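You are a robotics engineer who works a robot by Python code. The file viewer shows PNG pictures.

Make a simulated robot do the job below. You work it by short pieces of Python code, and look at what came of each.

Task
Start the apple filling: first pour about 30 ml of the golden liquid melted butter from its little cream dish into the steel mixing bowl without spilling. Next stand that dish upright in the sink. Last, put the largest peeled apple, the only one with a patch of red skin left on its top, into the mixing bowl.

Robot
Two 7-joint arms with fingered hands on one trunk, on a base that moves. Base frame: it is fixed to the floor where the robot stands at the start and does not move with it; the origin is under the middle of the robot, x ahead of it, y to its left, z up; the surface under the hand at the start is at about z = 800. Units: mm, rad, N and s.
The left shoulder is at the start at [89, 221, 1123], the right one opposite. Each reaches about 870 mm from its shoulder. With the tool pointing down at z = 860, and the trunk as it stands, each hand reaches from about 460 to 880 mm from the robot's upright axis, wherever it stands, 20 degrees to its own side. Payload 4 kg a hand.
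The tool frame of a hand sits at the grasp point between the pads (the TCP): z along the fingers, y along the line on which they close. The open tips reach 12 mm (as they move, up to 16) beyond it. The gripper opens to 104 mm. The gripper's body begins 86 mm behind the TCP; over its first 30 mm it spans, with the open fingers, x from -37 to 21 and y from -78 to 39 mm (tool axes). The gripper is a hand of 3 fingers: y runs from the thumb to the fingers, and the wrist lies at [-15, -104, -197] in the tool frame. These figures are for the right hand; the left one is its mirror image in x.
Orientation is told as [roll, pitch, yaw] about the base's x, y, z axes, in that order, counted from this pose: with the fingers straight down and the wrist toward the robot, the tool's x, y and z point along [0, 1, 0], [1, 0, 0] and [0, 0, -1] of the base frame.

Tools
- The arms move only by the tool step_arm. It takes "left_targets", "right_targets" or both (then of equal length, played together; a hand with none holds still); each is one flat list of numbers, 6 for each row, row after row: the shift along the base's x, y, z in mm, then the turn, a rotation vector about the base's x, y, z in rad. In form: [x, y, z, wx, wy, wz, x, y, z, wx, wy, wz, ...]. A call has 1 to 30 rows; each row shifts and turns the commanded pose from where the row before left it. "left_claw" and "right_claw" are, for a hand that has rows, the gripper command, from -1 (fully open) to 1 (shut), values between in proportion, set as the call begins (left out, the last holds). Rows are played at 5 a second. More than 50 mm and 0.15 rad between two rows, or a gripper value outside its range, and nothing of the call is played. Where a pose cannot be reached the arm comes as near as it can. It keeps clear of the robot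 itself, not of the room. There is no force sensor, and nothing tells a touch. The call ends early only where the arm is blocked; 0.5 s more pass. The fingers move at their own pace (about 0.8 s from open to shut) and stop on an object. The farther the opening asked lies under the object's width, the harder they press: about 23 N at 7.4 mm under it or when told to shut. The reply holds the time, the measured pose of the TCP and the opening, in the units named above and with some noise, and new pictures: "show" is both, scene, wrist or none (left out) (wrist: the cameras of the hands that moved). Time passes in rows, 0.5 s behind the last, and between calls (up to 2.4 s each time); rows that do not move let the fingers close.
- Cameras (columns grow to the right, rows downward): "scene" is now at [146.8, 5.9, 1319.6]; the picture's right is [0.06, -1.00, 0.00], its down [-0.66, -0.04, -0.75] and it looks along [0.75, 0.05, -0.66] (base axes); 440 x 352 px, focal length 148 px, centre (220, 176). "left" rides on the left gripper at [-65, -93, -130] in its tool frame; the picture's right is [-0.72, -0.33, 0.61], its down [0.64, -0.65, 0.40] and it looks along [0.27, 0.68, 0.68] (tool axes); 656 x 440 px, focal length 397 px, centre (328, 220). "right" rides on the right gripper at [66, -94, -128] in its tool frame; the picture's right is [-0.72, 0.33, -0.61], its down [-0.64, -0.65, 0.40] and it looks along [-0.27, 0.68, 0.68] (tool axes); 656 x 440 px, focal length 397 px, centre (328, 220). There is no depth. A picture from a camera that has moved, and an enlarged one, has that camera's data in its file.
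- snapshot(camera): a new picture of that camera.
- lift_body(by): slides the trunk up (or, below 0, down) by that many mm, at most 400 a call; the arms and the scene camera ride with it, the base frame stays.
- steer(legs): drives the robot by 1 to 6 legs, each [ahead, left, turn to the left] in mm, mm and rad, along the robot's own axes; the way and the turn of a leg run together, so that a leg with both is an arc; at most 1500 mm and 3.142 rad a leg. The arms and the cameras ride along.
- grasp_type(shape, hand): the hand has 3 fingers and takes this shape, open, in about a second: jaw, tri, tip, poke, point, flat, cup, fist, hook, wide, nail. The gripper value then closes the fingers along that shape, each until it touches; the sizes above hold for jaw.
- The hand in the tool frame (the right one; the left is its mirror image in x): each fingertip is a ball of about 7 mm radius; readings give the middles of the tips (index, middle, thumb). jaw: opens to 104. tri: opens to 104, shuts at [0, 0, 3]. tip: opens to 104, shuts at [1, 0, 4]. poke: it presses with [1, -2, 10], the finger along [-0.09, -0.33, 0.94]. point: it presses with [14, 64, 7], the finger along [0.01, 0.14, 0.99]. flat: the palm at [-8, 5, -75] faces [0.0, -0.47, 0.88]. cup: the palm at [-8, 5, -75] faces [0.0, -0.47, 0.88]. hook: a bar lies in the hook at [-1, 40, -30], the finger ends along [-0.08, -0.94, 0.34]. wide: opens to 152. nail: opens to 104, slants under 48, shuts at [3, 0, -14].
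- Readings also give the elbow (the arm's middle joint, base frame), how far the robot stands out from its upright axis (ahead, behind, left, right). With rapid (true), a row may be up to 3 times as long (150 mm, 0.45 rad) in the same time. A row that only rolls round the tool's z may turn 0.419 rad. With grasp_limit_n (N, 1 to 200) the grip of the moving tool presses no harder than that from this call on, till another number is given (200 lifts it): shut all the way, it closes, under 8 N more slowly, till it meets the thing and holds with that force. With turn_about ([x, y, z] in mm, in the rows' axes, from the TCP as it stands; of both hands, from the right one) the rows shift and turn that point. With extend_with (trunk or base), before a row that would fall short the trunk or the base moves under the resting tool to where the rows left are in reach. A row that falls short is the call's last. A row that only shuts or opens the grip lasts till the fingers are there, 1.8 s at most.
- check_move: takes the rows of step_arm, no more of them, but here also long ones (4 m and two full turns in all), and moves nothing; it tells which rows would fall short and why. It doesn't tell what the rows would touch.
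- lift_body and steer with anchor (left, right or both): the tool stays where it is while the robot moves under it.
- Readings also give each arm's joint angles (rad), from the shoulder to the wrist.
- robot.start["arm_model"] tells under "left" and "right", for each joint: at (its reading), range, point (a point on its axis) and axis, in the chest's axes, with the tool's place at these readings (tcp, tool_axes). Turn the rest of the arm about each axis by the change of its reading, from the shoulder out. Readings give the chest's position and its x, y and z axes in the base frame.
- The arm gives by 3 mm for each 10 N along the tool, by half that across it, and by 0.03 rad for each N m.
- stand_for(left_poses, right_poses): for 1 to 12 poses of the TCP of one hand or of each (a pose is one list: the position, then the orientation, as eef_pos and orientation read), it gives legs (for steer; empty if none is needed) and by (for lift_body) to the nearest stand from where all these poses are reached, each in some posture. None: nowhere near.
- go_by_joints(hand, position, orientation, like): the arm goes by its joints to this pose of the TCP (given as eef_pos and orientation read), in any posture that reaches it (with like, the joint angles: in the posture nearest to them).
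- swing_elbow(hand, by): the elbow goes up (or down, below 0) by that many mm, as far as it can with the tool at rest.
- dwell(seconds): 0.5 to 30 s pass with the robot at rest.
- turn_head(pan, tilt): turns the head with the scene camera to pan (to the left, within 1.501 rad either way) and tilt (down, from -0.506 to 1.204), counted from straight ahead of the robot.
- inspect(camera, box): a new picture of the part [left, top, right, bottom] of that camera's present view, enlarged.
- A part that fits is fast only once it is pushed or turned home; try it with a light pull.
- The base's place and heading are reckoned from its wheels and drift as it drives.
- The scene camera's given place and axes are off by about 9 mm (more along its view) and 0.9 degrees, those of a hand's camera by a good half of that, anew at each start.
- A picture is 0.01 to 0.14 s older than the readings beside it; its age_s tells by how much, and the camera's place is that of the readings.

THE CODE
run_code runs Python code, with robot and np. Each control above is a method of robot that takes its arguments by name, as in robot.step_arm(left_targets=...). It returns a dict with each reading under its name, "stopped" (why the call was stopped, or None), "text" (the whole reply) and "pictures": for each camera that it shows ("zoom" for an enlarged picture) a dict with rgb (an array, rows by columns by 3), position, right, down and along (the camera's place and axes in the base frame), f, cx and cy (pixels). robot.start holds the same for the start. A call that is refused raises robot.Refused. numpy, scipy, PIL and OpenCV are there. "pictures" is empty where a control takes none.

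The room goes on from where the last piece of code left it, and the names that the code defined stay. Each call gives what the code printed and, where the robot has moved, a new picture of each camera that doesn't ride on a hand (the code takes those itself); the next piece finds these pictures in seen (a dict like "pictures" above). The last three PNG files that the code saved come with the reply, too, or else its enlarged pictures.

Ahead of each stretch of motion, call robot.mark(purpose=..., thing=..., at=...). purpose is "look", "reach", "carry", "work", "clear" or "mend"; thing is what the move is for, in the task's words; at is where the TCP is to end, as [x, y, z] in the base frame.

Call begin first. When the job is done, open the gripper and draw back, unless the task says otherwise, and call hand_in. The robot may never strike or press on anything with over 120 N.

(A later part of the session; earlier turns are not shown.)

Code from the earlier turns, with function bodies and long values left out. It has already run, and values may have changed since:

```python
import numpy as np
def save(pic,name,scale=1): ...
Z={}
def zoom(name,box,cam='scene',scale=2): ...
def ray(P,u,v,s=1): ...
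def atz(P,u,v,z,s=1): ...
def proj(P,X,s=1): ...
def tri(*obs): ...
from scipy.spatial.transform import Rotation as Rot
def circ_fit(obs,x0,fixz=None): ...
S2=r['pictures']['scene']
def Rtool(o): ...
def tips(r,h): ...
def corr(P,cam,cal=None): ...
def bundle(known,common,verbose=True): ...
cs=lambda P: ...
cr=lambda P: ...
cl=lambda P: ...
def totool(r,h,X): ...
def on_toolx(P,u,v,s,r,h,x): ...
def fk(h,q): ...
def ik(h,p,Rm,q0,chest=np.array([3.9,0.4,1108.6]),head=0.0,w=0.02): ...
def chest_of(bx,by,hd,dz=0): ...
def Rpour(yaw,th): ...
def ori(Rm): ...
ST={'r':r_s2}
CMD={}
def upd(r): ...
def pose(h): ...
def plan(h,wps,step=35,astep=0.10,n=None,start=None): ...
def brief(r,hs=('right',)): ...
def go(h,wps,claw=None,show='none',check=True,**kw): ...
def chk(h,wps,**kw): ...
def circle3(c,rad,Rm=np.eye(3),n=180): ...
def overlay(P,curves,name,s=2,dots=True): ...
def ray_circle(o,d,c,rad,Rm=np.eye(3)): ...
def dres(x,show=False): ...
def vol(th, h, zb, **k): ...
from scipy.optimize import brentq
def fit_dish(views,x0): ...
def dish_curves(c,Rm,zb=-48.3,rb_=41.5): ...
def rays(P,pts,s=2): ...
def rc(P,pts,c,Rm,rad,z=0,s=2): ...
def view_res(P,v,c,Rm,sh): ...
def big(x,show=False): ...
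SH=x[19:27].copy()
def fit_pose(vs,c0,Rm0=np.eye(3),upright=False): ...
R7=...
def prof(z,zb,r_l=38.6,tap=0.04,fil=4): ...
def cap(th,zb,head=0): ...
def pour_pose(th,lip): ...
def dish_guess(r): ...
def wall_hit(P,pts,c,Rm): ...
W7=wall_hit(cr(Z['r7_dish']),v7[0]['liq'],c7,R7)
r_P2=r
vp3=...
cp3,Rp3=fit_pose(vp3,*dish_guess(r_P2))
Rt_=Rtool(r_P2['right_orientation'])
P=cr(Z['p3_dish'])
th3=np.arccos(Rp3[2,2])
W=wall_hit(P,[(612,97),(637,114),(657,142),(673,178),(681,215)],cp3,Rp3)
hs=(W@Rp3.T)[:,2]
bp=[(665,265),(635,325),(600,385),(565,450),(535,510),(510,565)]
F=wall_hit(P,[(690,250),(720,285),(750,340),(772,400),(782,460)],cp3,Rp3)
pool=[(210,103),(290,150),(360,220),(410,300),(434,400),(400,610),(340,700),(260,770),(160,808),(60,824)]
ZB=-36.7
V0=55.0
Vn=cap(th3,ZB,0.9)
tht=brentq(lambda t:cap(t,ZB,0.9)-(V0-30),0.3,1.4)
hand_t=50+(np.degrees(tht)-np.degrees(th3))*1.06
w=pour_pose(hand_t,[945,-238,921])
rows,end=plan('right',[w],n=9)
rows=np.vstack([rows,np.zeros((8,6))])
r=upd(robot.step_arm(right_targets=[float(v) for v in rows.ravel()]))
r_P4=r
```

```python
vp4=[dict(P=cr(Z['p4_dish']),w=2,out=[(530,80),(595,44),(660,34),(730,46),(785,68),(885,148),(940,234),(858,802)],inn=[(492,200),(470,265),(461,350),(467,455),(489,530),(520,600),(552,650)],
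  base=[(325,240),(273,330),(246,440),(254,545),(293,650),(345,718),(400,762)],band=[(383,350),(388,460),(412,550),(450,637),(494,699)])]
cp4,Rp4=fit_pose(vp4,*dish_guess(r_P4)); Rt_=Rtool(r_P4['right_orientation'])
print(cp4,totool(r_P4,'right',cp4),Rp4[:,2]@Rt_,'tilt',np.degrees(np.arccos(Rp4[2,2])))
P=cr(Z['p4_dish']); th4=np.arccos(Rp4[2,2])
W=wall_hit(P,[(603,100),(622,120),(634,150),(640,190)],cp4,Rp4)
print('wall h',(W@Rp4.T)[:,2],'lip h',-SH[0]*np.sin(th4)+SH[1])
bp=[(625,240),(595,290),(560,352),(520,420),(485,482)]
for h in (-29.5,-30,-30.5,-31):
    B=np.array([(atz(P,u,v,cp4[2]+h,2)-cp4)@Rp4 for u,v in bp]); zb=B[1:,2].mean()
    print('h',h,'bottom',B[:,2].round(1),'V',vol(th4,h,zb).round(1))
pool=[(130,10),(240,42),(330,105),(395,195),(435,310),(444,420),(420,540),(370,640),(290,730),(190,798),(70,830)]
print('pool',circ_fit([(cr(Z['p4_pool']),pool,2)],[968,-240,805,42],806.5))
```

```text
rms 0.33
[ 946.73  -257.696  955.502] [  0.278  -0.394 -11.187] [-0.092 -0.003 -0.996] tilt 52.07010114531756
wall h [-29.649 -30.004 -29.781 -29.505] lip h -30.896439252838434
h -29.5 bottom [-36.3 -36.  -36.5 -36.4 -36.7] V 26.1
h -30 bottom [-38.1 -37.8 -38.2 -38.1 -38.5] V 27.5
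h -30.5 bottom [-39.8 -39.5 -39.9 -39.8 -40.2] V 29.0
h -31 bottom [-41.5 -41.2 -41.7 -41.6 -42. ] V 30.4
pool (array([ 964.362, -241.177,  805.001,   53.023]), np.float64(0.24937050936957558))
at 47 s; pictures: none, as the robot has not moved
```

```python
w=pour_pose(2,[935,-238,965])
robot.mark(purpose='work',thing='right the cream dish over the bowl',at=[float(v) for v in w[0]])
r=go('right',[pour_pose(30,[945,-238,936]),w],astep=0.085); r_P5=r
zoom('p5_s',[230,120,295,172])
```

```text
t 50.1 stopped None base [98.0, -11.9, 0.194] chest [101.1, -9.3, 1120.0]
right [941.5, -277.3, 954.0] [-0.034, -0.001, 0.2] gap 86.7 [[5.4, 45.9, 4.1], [-11.2, 46.5, 4.0], [0.4, -52.4, 4.4]] q [1.302, 0.995, -1.075, 0.763, 1.452, -0.984, 0.019] elbow [520.3, -348.9, 1137.1]
at 50 s; pictures: scene, p5_s.png
```

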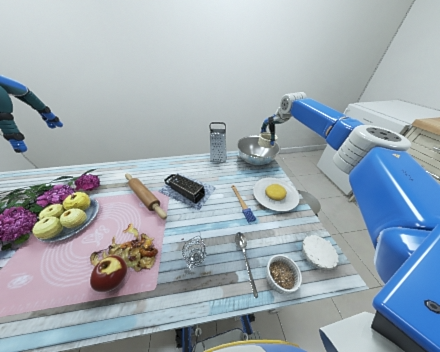

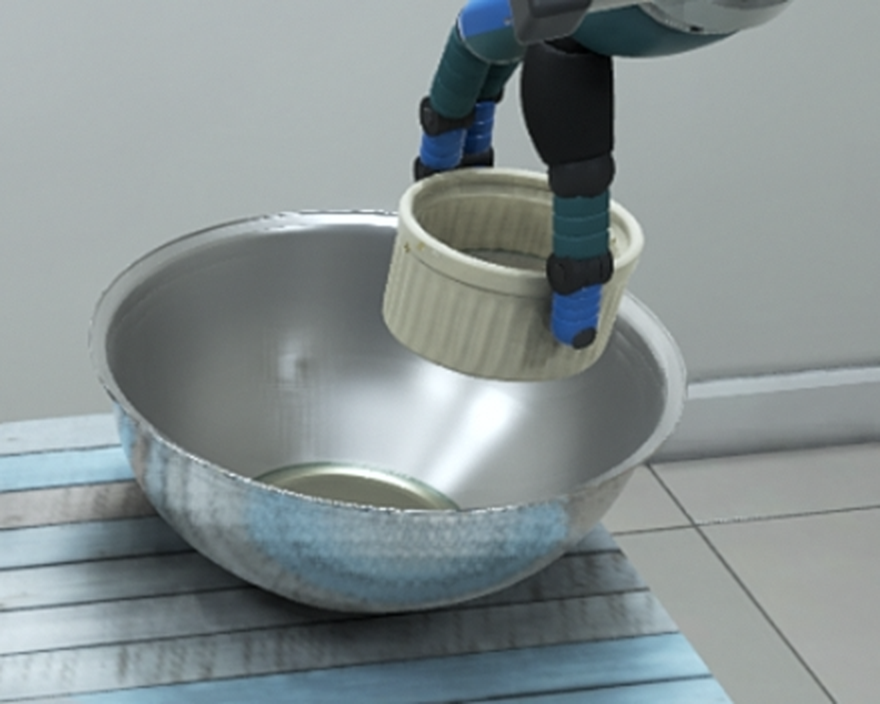

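```python
zoom('p5_dish',[160,180,430,440],'right')
zoom('p5_lvl',[230,185,365,320],'right')
```

```text
at 50 s; pictures: p5_dish.png, p5_lvl.png
```

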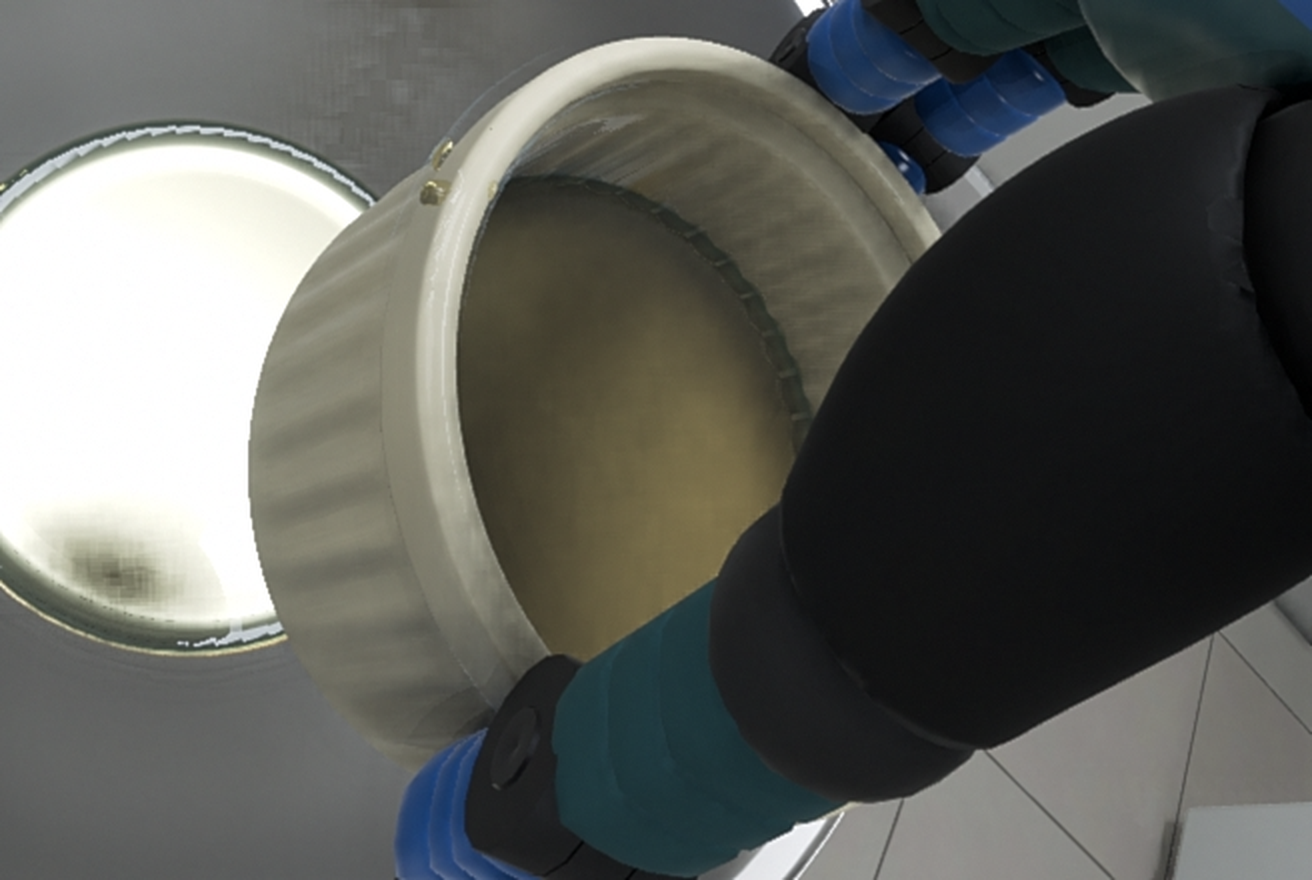

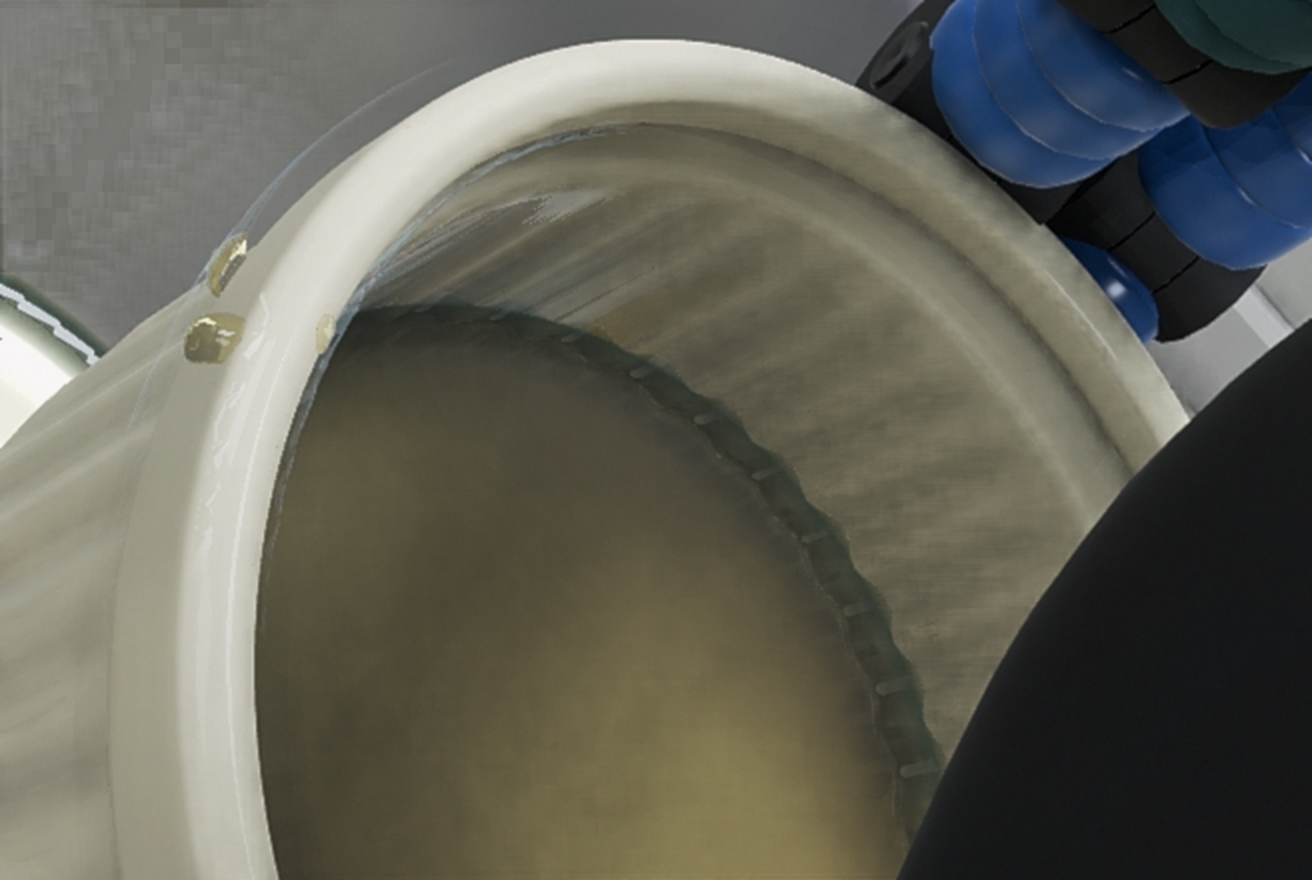

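```python
vp5=[dict(P=cr(Z['p5_dish']),w=2,out=[(530,80),(595,46),(660,36),(730,47),(785,69),(885,149),(940,235),(858,803)],inn=[(492,200),(467,265),(457,350),(464,455),(486,530),(517,600),(550,652)],
  base=[(325,245),(275,335),(249,445),(257,545),(295,650),(347,720),(400,762)],band=[(381,350),(386,460),(410,550),(448,637),(492,699)])]
cp5,Rp5=fit_pose(vp5,*dish_guess(r_P5)); Rt_=Rtool(r_P5['right_orientation'])
print(cp5,totool(r_P5,'right',cp5),Rp5[:,2]@Rt_,Rp5[:,2],'tilt',np.degrees(np.arccos(Rp5[2,2])))
W=wall_hit(cr(Z['p5_lvl']),[(420,303),(540,318),(650,360),(730,408),(795,470),(848,540),(890,620),(922,700)],cp5,Rp5)
h5=(W@Rp5.T)[:,2]; print('level now',h5,'before',(W7@R7.T)[:,2])
print('poured',vol(0,-22.95,ZB)-vol(0,np.median(h5[1:]),ZB))
DCT=totool(r_P5,'right',cp5); DRT=Rt_.T@Rp5
# sink in base frame from the first look
for z in (900,910):
    print(z,'counter',atz(cs(Z['s1_cabL']),412,165,z,2),atz(cs(Z['s1_cabR']),824,136,z,2),atz(cs(Z['sink1']),500,567,z,2))
    print(' sink',[atz(cs(Z['sink1']),u,v,z,2).round() for u,v in [(640,507),(622,418),(212,408),(165,490),(415,400)]])
print('cab',atz(cs(Z['s1_cabL']),553,676,0,2),atz(cs(Z['s1_cabR']),472,611,0,2))
print('counter corner',tri((cs(Z['s1_cabL']),412,165,2),(cs(S2),1031,317,3)))
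o,d=ray(cs(Z['sink1']),430,62,2); print('tap top',o+d*(-1950-o[1])/d[1]); o,d=ray(cs(Z['sink1']),420,238,2); print('spout',o+d*(-1850-o[1])/d[1])
```

```text
rms 0.37
[ 939.541 -279.493  965.057] [ -2.135  -2.344 -10.993] [-0.082 -0.007 -0.997] [ 0.001 -0.049  0.999] tilt 2.801525513613803
level now [-31.283 -31.034 -30.423 -29.648 -29.573 -29.654 -30.009 -30.099] before [-25.663 -23.121 -22.756 -22.817 -23.047 -23.999]
poured 32.85852612881119
900 counter [ 1261.024 -1433.921   900.   ] [-1166.235 -1676.716   900.   ] [  192.142 -1481.078   900.   ]
 sink [array([   84., -1696.,   900.]), array([  118., -2064.,   900.]), array([  588., -2010.,   900.]), array([  541., -1650.,   900.]), array([  361., -2105.,   900.])]
910 counter [ 1233.905 -1403.486   910.   ] [-1137.632 -1640.707   910.   ] [  189.561 -1449.56    910.   ]
 sink [array([   84., -1660.,   910.]), array([  117., -2019.,   910.]), array([  577., -1967.,   910.]), array([  530., -1614.,   910.]), array([  355., -2059.,   910.])]
cab [ 1233.242 -1443.741     0.   ] [-1138.111 -1691.83      0.   ]
counter corner (array([ 1318.594, -1499.241,   867.666]), [10.7, 10.7])
tap top [  344.127 -1950.     1268.114]
spout [  329.655 -1850.     1114.48 ]
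at 50 s; pictures: none, as the robot has not moved
```

```python
PHI=0.10
def rot2(a): return np.array([[np.cos(a),-np.sin(a)],[np.sin(a),np.cos(a)]])
def room(p): return rot2(-PHI)@np.array(p[:2],float)
def base_of(u,v,psi): return np.array([*(rot2(PHI)@[u,v]),psi+PHI])
def Vm(a): return np.eye(2) if abs(a)<1e-6 else np.array([[np.sin(a),-(1-np.cos(a))],[1-np.cos(a),np.sin(a)]])/a
def legs_to(wps,start=None):
    cur=np.array(start if start is not None else ST['r']['robot x, y, heading'],float); legs=[]; path=[]
    for w in wps:
        a=(w[2]-cur[2]+np.pi)%(2*np.pi)-np.pi; tw=np.linalg.solve(Vm(a),rot2(-cur[2])@(w[:2]-cur[:2])); legs.append([float(tw[0]),float(tw[1]),float(a)])
        for t in np.linspace(0,1,30): path.append([*(cur[:2]+rot2(cur[2])@Vm(a*t)@(tw*t)),cur[2]+a*t])
        cur=np.array(w,float)
    return legs,np.array(path)
def clear(path,pts,hx=305,hy=255):
    m=1e9
    for x_,y_,h in path:
        q=np.abs((np.array(pts)-[x_,y_])@rot2(h))-[hx,hy]; m=min(m,np.linalg.norm(np.maximum(q,0),axis=1).min())
    return round(m)
LEG=[(422,-308),(365,-318),(371,-378),(428,-370)]
TAB=[rot2(PHI)@[291,v] for v in np.arange(-452,900,20)]+[rot2(PHI)@[u,-452] for u in np.arange(291,1050,20)]
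for z in (350,400,450): print('bin',z,[atz(cs(Z['bin1']),u,v,z,2).round()[:2] for u,v in [(165,310),(300,205),(400,197),(458,260),(400,365)]])
BIN=[(900+150*np.cos(a),-680+150*np.sin(a)) for a in np.linspace(0,6.28,24)]
legs,path=legs_to([base_of(-110,-90,-0.1),base_of(-90,-540,-1.35),base_of(190,-1030,-np.pi/2)])
print(np.round(legs,2),'leg',clear(path,LEG),'bin',clear(path,BIN),'trunk-table',clear(path[5:],TAB,150,200))
```

```text
bin 350 [array([1108., -651.]), array([1085., -788.]), array([ 995., -824.]), array([ 885., -773.]), array([ 857., -662.])]
bin 400 [array([1056., -623.]), array([1034., -754.]), array([ 949., -788.]), array([ 844., -739.]), array([ 818., -634.])]
bin 450 [array([1004., -596.]), array([ 983., -719.]), array([ 902., -752.]), array([ 804., -706.]), array([ 778., -606.])]
[[-206.44  -69.1    -0.19]
 [ 334.75 -345.63   -1.25]
 [ 518.92  224.77   -0.22]] leg 0 bin 233 trunk-table 68
at 50 s; pictures: none, as the robot has not moved
```

```python
best=[]
for uA in (-150,-200,-250):
  for psiA in (0,-0.2,-0.4):
    for uB,vB in ((-150,-600),(-200,-600),(-100,-700),(-150,-700)):
      for psiB in (-0.8,-1.1,-1.4):
        wp=[base_of(uA,-90,psiA),base_of(uB,vB,psiB),base_of(190,-1030,-np.pi/2)]
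        legs,path=legs_to(wp); L=np.linalg.norm(np.diff(path[:,:2],axis=0),axis=1).sum()
        best.append((clear(path[30:],LEG),clear(path[:30],LEG),round(L),uA,psiA,uB,vB,psiB))
ok=sorted([b for b in best if b[0]>=105 and b[1]>=70],key=lambda b:b[2]); print(ok[:6])
```

```text
[]
at 50 s; pictures: none, as the robot has not moved
```

```python
print(sorted(best,key=lambda b:-min(b[0],b[1]))[:5]); print('now',clear([ST['r']['robot x, y, heading']],LEG))
best=[]
for uA in (-150,-200,-250):
 for vA in (-10,-40):
  for psiA in (0,-0.2):
    for uB,vB in ((-150,-600),(-200,-600),(-100,-700),(-150,-700)):
      for psiB in (-0.8,-1.1,-1.4):
        wp=[base_of(uA,vA,psiA),base_of(uB,vB,psiB),base_of(190,-1030,-np.pi/2)]
        legs,path=legs_to(wp); L=np.linalg.norm(np.diff(path[:,:2],axis=0),axis=1).sum()
        best.append((clear(path[30:],LEG),clear(path[:30],LEG),round(L),uA,vA,psiA,uB,vB,psiB))
ok=sorted([b for b in best if b[0]>=100 and b[1]>=55],key=lambda b:b[2]); print(ok[:6])
```

```text
[(103, 75, 1475, -250, 0, -200, -600, -0.8), (86, 75, 1478, -250, 0, -200, -600, -1.1), (73, 75, 1449, -250, 0, -150, -600, -0.8), (93, 71, 1423, -200, 0, -200, -600, -0.8), (68, 75, 1474, -250, 0, -150, -700, -0.8)]
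now 97
[(103, 68, 1514, -250, -40, -0.2, -200, -600, -0.8), (103, 90, 1520, -250, -40, 0, -200, -600, -0.8), (103, 77, 1544, -250, -10, -0.2, -200, -600, -0.8), (102, 97, 1550, -250, -10, 0, -200, -600, -0.8)]
at 50 s; pictures: none, as the robot has not moved
```

```python
bx,by,hd=ST['r']['robot x, y, heading']
def rob2base(p,st=None):
    bx,by,hd=st if st is not None else ST['r']['robot x, y, heading']; return np.array([*(np.array([bx,by])+rot2(hd)@np.array(p[:2],float)),p[2]])
def level_R(yaw):
    R_=Rtool([0,0,yaw]); up=R_@DRT[:,2]; ax=np.cross(up,[0,0,1.]); return Rot.from_rotvec(ax/np.linalg.norm(ax)*np.arcsin(np.linalg.norm(ax))).as_matrix()@R_
wp=[base_of(-200,-45,0),base_of(-200,-600,-0.8),base_of(190,-1030,-np.pi/2)]
legs,path=legs_to(wp); print(np.round(legs,2),clear(path,LEG),clear(path,BIN))
robot.mark(purpose='carry',thing='cream dish to the sink',at=[*[float(v) for v in rot2(PHI)@[40,-1860]],760])
r=go('right',[(rob2base([700,-330,985]),level_R(hd+0.15)),(rob2base([520,-230,1010]),level_R(hd+0.4))],step=35)
r=upd(robot.steer(legs=legs)); CMD.clear(); brief(r,('right','left')); r_K0=r
K0=r['pictures']['scene']; save(K0,'k0.png',3)
zoom('k0_dish',[160,180,430,440],'right')
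KR0=robot.snapshot(camera='right')['pictures']['right']; save(KR0,'kr0.png',1.5)
```

```text
[[-297.2    -9.43   -0.09]
 [ 222.   -525.08   -0.8 ]
 [ 558.8   204.78   -0.77]] 86 233
t 53.6 stopped None base [97.9, -11.9, 0.194] chest [100.2, -10.3, 1113.3]
right [652.6, -135.8, 1009.7] [-0.076, 0.01, 0.594] gap 86.7 [[6.5, 46.1, 3.9], [-11.2, 46.5, 4.0], [0.4, -52.4, 4.4]] q [1.241, 1.559, -0.993, 2.185, 1.41, -1.1, 0.604] elbow [405.6, -469.2, 1190.6]
t 61.7 stopped None base [326.7, -983.8, -1.401] chest [324.1, -985.4, 1112.6]
right [184.2, -1534.6, 1009.7] [-0.081, 0.006, -1.001] gap 86.8 [[6.8, 46.3, 5.2], [-11.2, 46.5, 4.0], [-0.8, -51.4, 4.0]] q [1.239, 1.562, -0.993, 2.192, 1.405, -1.096, 0.607] elbow [-143.0, -1277.3, 1191.0]
left [696.9, -1466.5, 1185.3] [0.0, 0.001, -1.403] gap 103.7 [[-5.4, 57.7, 3.5], [10.9, 59.2, 4.2], [0.1, -59.1, 2.5]] q [1.189, 1.213, -0.271, 1.834, 1.3, -1.902, 0.686] elbow [839.2, -1187.7, 1153.3]
at 62 s; pictures: scene, k0.png, k0_dish.png, kr0.png
```

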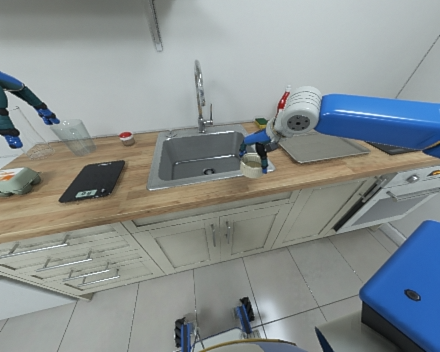

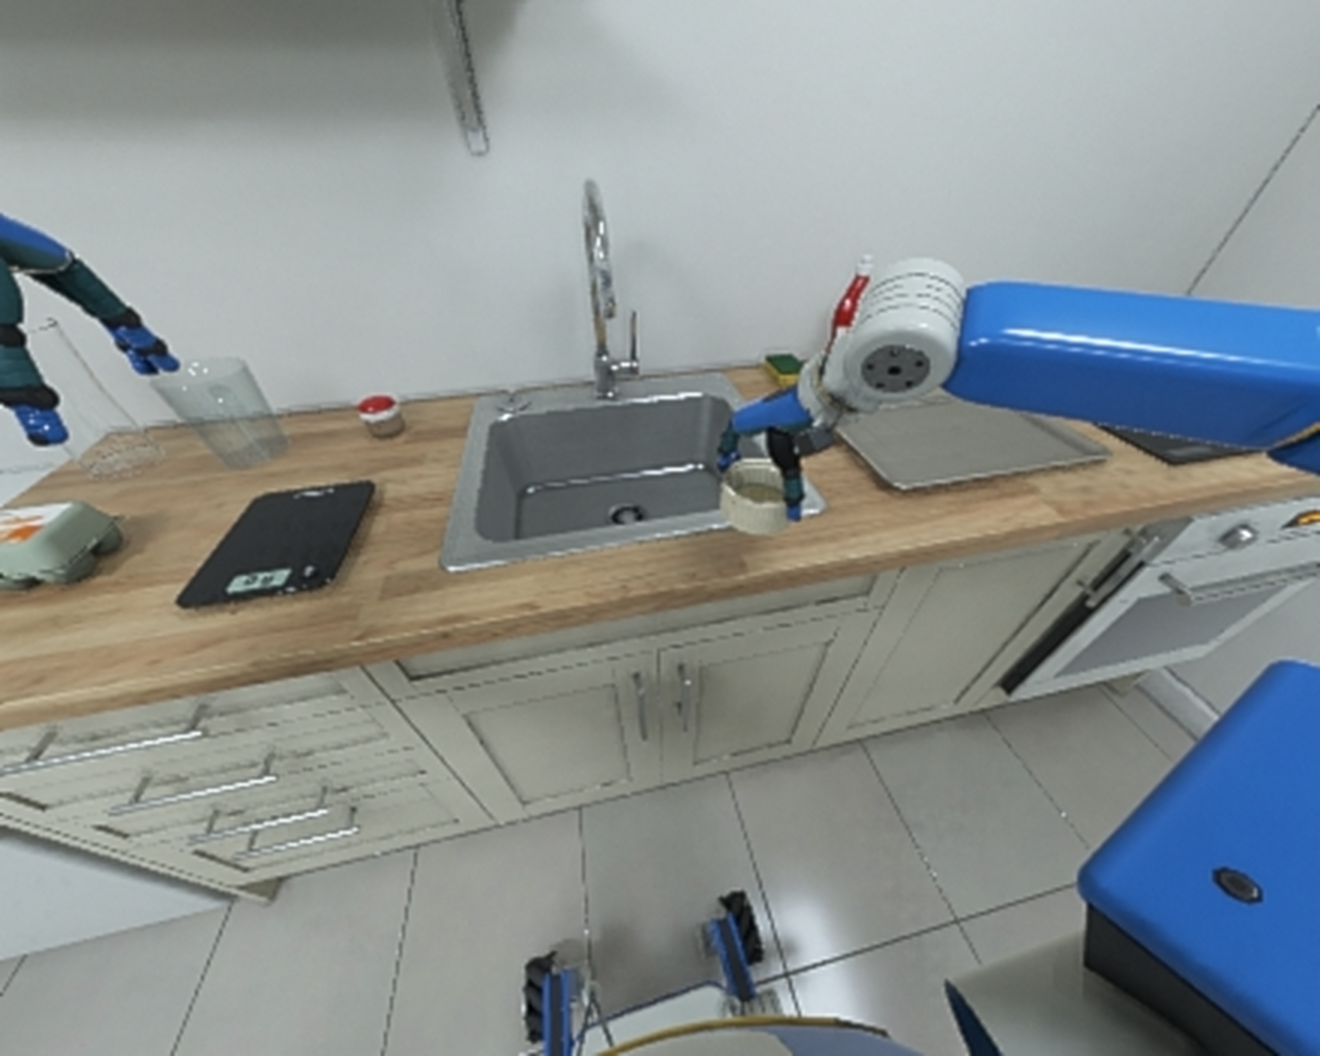

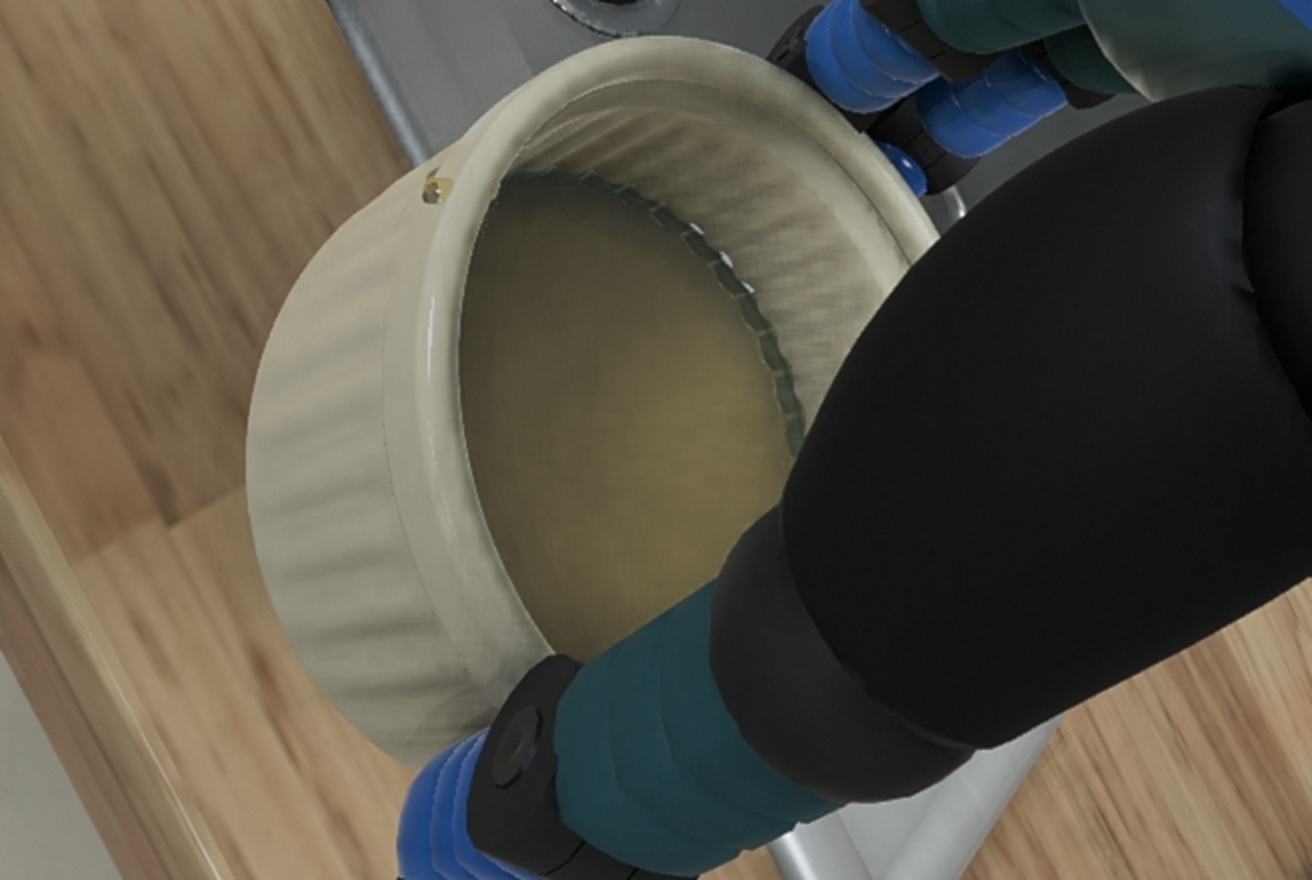

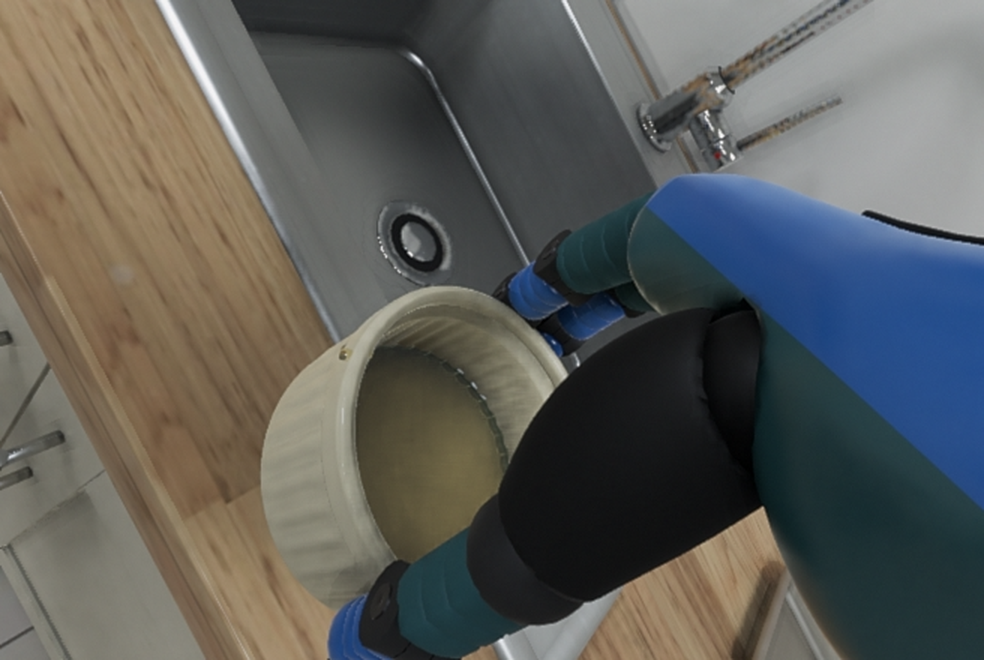

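```python
zoom('k0_sink',[140,105,280,217])
zoom('kr0_sink',[130,0,480,235],'right')
KL0=robot.snapshot(camera='left')['pictures']['left']; save(KL0,'kl0.png',2)
```

```text
at 62 s; pictures: k0_sink.png, kr0_sink.png, kl0.png
```

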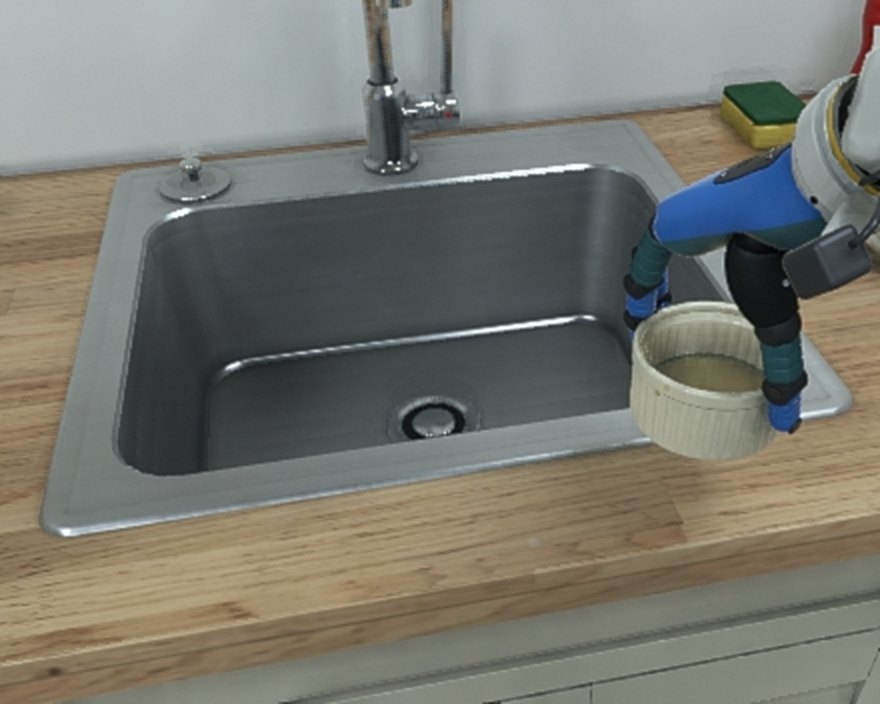

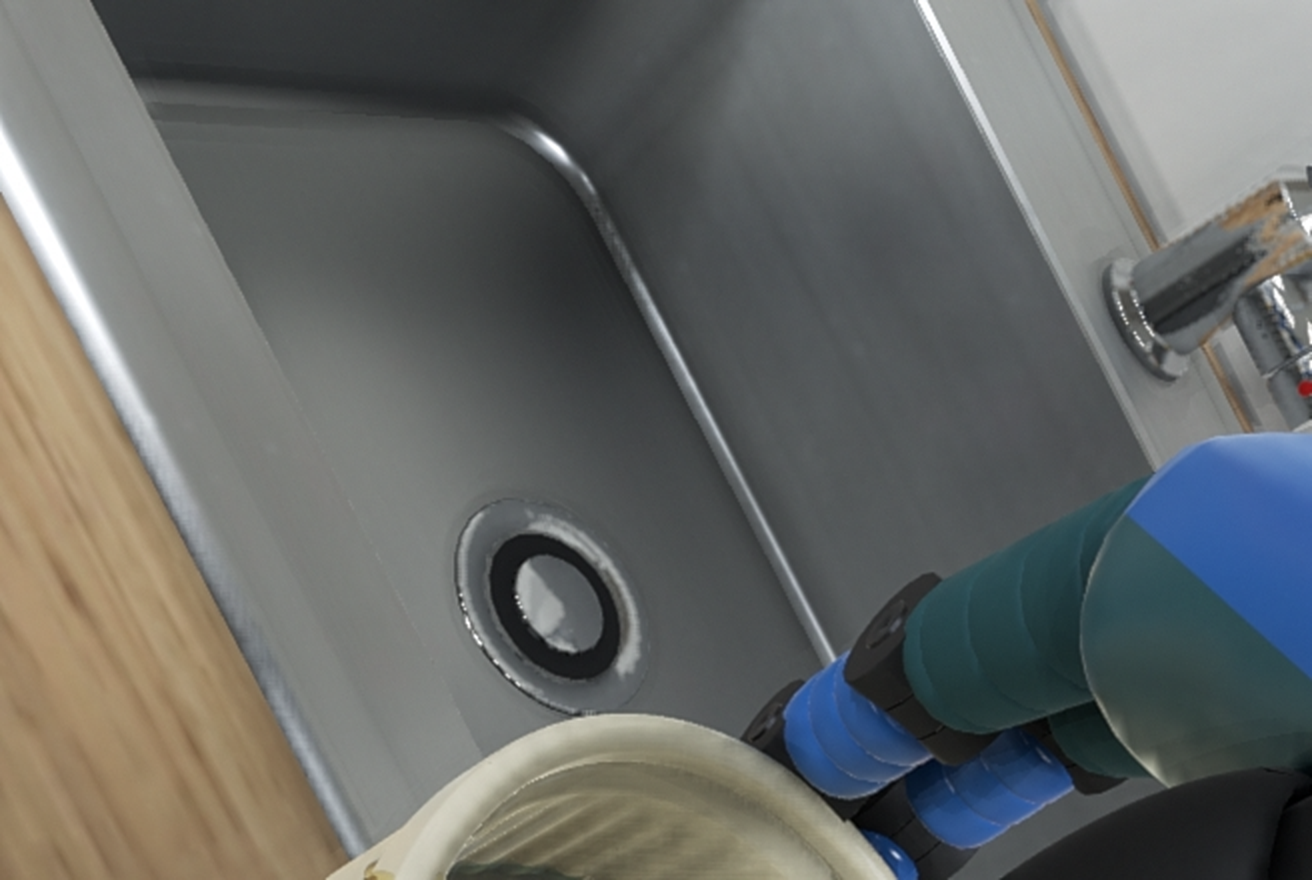

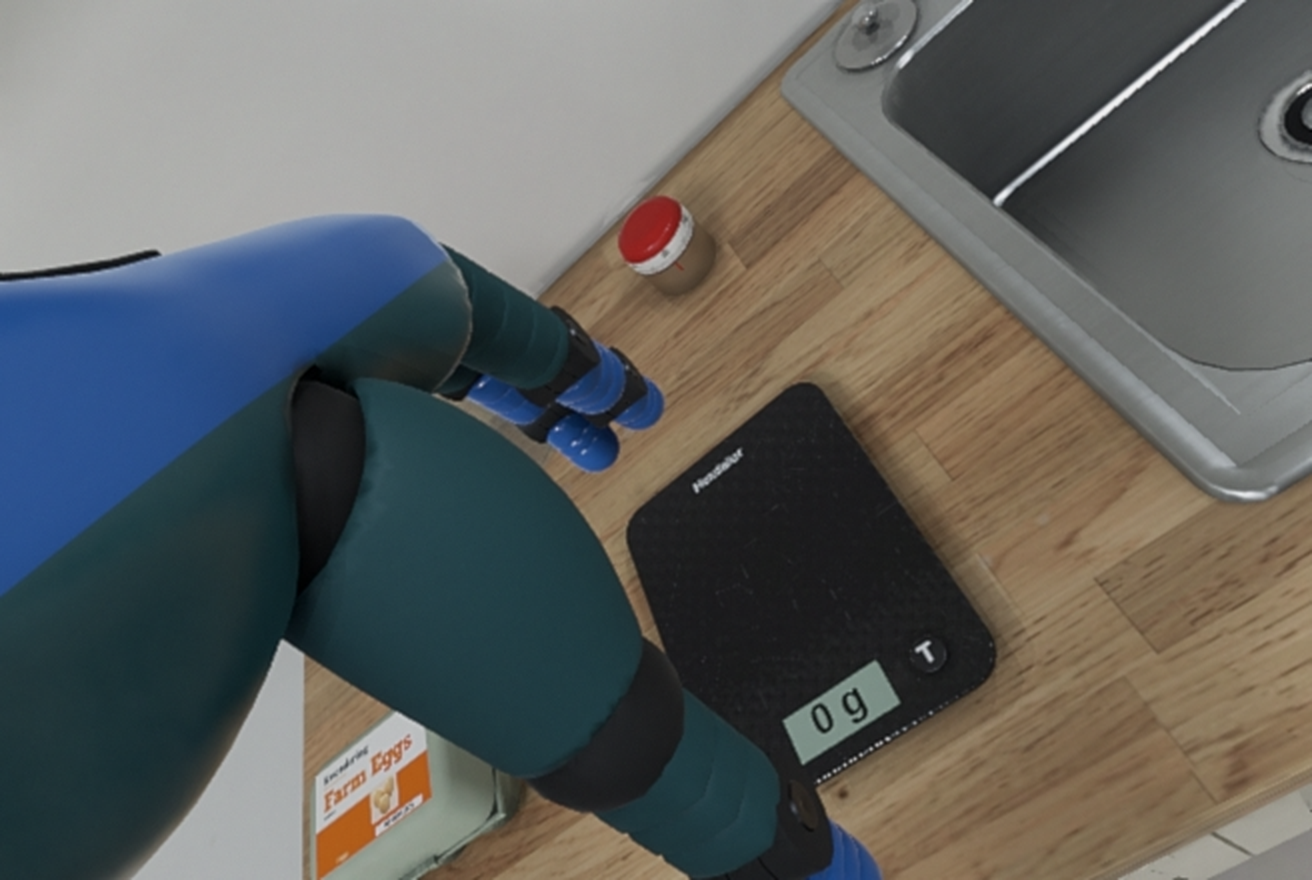

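```python
def base2rob(p,st=None):
    bx,by,hd=st if st is not None else ST['r']['robot x, y, heading']; return np.array([*(rot2(-hd)@(np.array(p[:2],float)-[bx,by])),p[2]])
A=cs(Z['k0_sink']); B_=cr(Z['kr0_sink']); C_=cl(KL0)
def show(n,t): print(n,base2rob(t[0]).round(1),t[1])
show('drain',tri((A,434,421,2),(B_,556,604,2)))
show('drain ring',tri((A,434,420,2),(B_,553,606,2)))
show('tap base',tri((A,391,163,2),(B_,1145,318,2)))
show('red dot',tri((A,447,114,2),(B_,1306,388,2)))
show('plug knob',tri((A,190,165,2),(C_,868,16,2)))
show('corner FL',tri((A,55,530,2),(C_,1250,500,2)))
show('corner BL',tri((A,120,173,2),(C_,781,85,2)))
show('scale T',tri((cs(K0),311,572,3),(C_,928,654,2)))
for n,(u,v) in {'front edge L':(200,474),'front edge R':(620,410),'left edge':(128,350),'back L':(220,207),'back R':(580,166),'right':(650,190),'right2':(725,292),'counter L':(0,662),'counter R':(880,508),'rimFR':(845,408)}.items():
    print(n,base2rob(atz(A,u,v,903,2)).round())
for z in (720,):
  for n,(u,v) in {'floor BL':(235,368),'floor BR':(585,320),'floor L':(205,430),'floor R':(628,355)}.items(): print(n,base2rob(atz(A,u,v,z,2)).round())
print('door bottom',base2rob(atz(cs(K0),500,824,150,3)),base2rob(atz(cs(K0),810,750,150,3)),'foot',base2rob(atz(cs(K0),270,902,0,3)))
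for n,(u,v) in {'spout':(612,318),'top':(592,180)}.items():
    o,d=ray(cs(K0),u,v,3); print(n,[base2rob(o+d*t).round() for t in (700,750,800,850)])
print('jars',base2rob(atz(cs(K0),245,455,900,3)),base2rob(atz(cs(K0),122,458,900,3)))
```

```text
drain [ 829.4 -116.6  738.1] [3.6, 3.6]
drain ring [ 827.  -116.8  739.9] [4.7, 4.7]
tap base [1047.  -122.5  905.9] [0.3, 0.3]
red dot [1042.3 -182.2  951.2] [0.5, 0.5]
plug knob [1015.5   67.4  942. ] [0.5, 0.5]
corner FL [583.3 148.7 914.6] [1.2, 1.2]
corner BL [1065.7  139.4  920.8] [0.4, 0.4]
scale T [601.8 301.  930.1] [0.9, 0.9]
front edge L [626.  66. 903.]
front edge R [ 617. -220.  903.]
left edge [783. 121. 903.]
back L [1004.   49.  903.]
back R [ 994. -307.  903.]
right [ 925. -356.  903.]
right2 [ 738. -351.  903.]
counter L [502. 171. 903.]
counter R [ 486. -343.  903.]
rimFR [ 579. -370.  903.]
floor BL [999.  73. 720.]
floor BR [ 987. -317.  720.]
floor L [902. 105. 720.]
floor R [ 911. -342.  720.]
door bottom [535.46  274.942 150.   ] [ 512.868 -482.888  150.   ] foot [552.796 832.724   0.   ]
spout [array([ 816., -118., 1121.]), array([ 863., -124., 1108.]), array([ 911., -130., 1094.]), array([ 959., -136., 1080.])]
top [array([ 843., -112., 1275.]), array([ 893., -117., 1272.]), array([ 942., -123., 1269.]), array([ 992., -129., 1266.])]
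jars [987.944 542.08  900.   ] [1037.407  758.656  900.   ]
at 62 s; pictures: none, as the robot has not moved
```

```python
st_K0=list(ST['r']['robot x, y, heading'])
DRAIN=rob2base([829,-117,738]); SPOT=rob2base([822,-240,738]); print(SPOT)
robot.mark(purpose='carry',thing='cream dish to the sink',at=[float(SPOT[0]),float(SPOT[1]),771])
r=upd(robot.steer(legs=[[90,0,-0.02]])); CMD.clear(); brief(r); hd=r['robot x, y, heading'][2]
RS=level_R(hd+0.15); print(base2rob(SPOT))
chk('right',[([SPOT[0],SPOT[1],960],RS),([SPOT[0],SPOT[1],750],RS)])
zoom('k1_sink',[135,110,285,230]); KR1=robot.snapshot(camera='right')['pictures']['right']; zoom('kr1_sink',[100,20,450,255],'right')
```

```text
[  229.054 -1834.535   738.   ]
t 63.4 stopped None base [342.6, -1076.8, -1.423] chest [339.8, -1076.0, 1113.5]
right [185.1, -1623.5, 1009.9] [-0.082, 0.005, -1.022] gap 86.9 [[5.7, 45.4, 3.6], [-11.2, 46.5, 4.0], [-0.8, -51.4, 4.0]] q [1.239, 1.562, -0.993, 2.19, 1.405, -1.096, 0.607] elbow [-137.4, -1356.9, 1193.4]
[ 732.753 -223.891  738.   ]
15 every row is in reach
right fingertips at the last pose, as now bent (base frame): [[249.0, -1877.0, 744.0], [233.0, -1883.0, 745.0], [215.0, -1786.0, 745.0]]
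at 63 s; pictures: scene, k1_sink.png, kr1_sink.png
```

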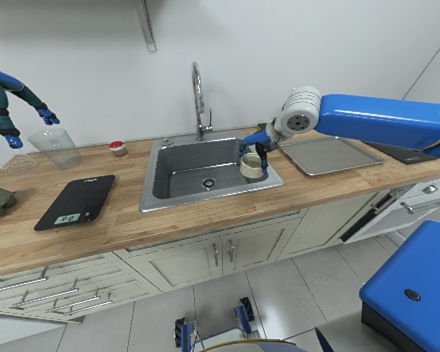

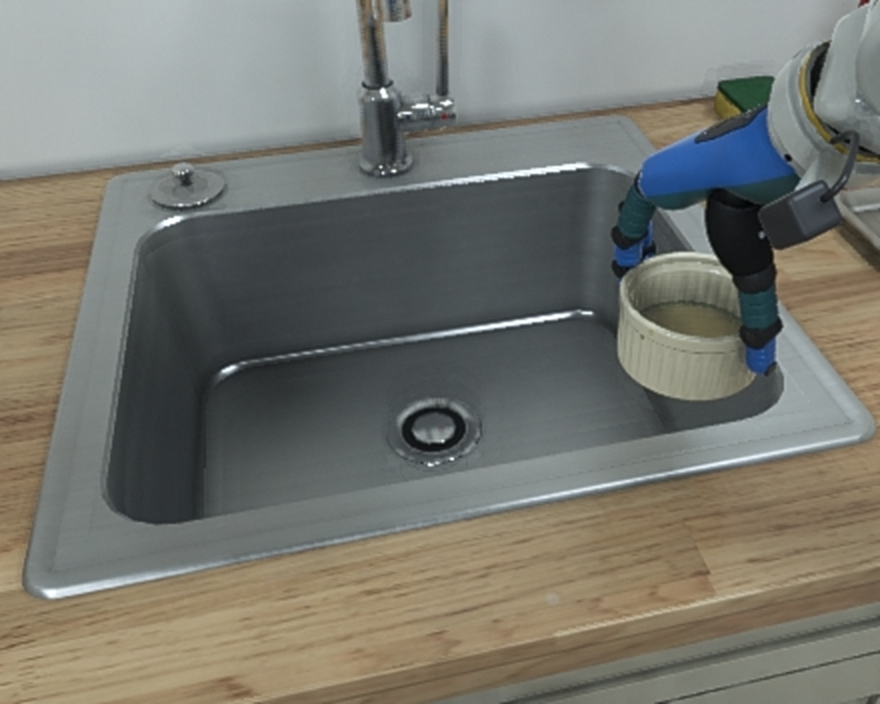

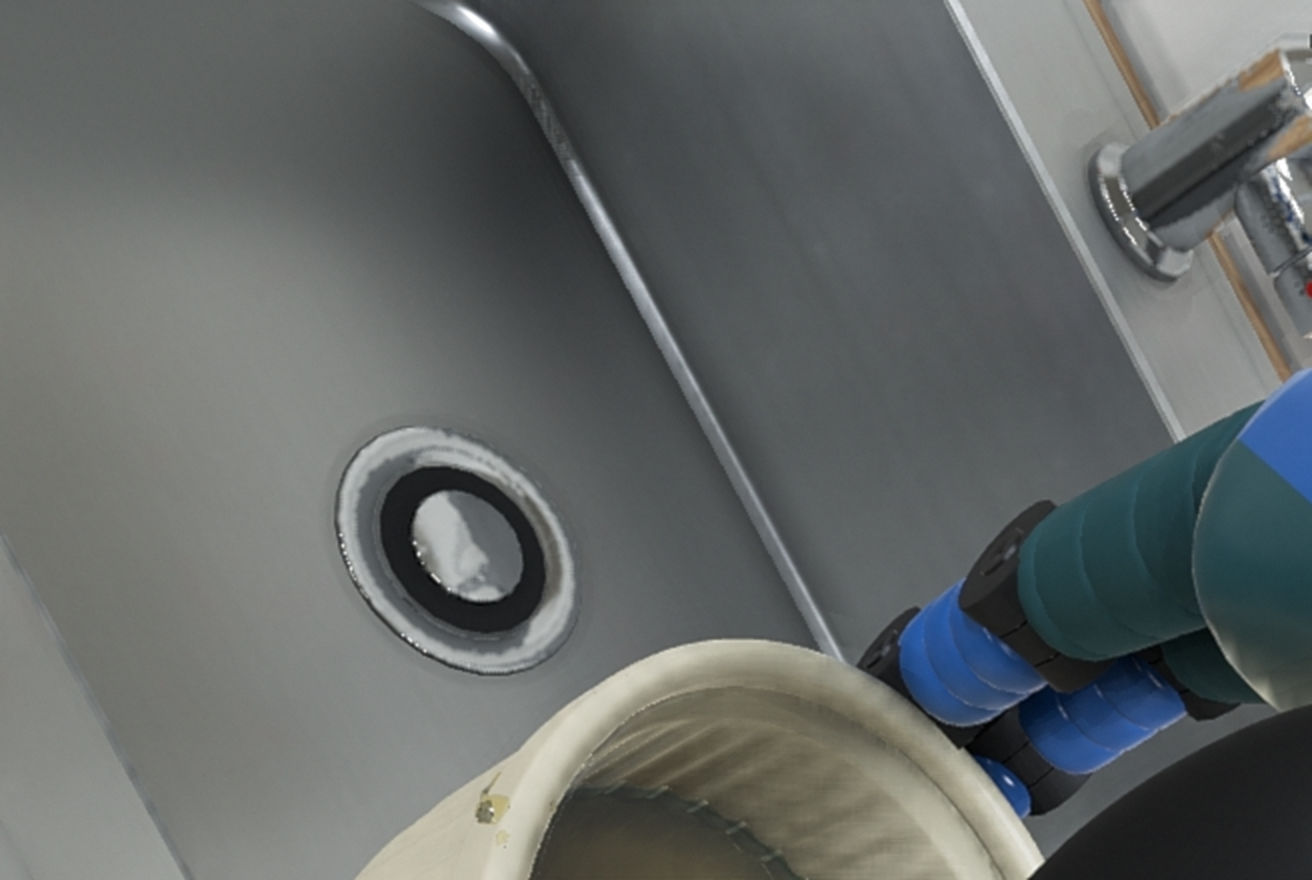

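```python
A1=cs(Z['k1_sink']); B1=cr(Z['kr1_sink'])
t=tri((A1,434,428,2),(B1,463,549,2)); show('drain',t); dr_=base2rob(t[0])
for n,(u,v) in {'front edge L':(200,519),'front edge R':(740,421),'right':(783,385),'right2':(690,245),'backR':(585,164)}.items(): print(n,base2rob(atz(A1,u,v,908,2)).round())
for n,(u,v) in {'floor R':(655,410),'floor BR':(585,315)}.items(): print(n,base2rob(atz(A1,u,v,738,2)).round())
SPOT=rob2base([dr_[0]+5,dr_[1]-120,738]); print(base2rob(SPOT))
robot.mark(purpose='carry',thing='cream dish to the sink',at=[float(SPOT[0]),float(SPOT[1]),771])
r=go('right',[(rob2base([690,dr_[1]-122,990]),RS),([SPOT[0],SPOT[1],930],RS),([SPOT[0],SPOT[1],815],RS)],step=32,show='wrist'); r_K2=r
KR2=r['pictures']['right']; save(KR2,'kr2.png',2); zoom('k2_sink',[175,125,295,221])
```

```text
drain [ 739.8 -100.1  733.9] [3.2, 3.2]
front edge L [524.  74. 908.]
front edge R [ 520. -280.  908.]
right [ 546. -325.  908.]
right2 [ 732. -333.  908.]
backR [ 897. -291.  908.]
floor R [ 710. -311.  738.]
floor BR [ 873. -292.  738.]
[ 744.758 -220.099  738.   ]
t 66.7 stopped None base [342.6, -1076.7, -1.423] chest [340.0, -1078.2, 1115.4]
right [237.9, -1846.9, 812.2] [-0.082, 0.008, -1.27] gap 87.0 [[6.4, 45.6, 4.8], [-11.2, 46.5, 4.0], [-0.8, -51.4, 4.0]] q [1.178, 0.812, -1.213, 1.176, 1.035, -0.88, 0.578] elbow [20.1, -1491.7, 1069.5]
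at 67 s; pictures: scene, kr2.png, k2_sink.png
```

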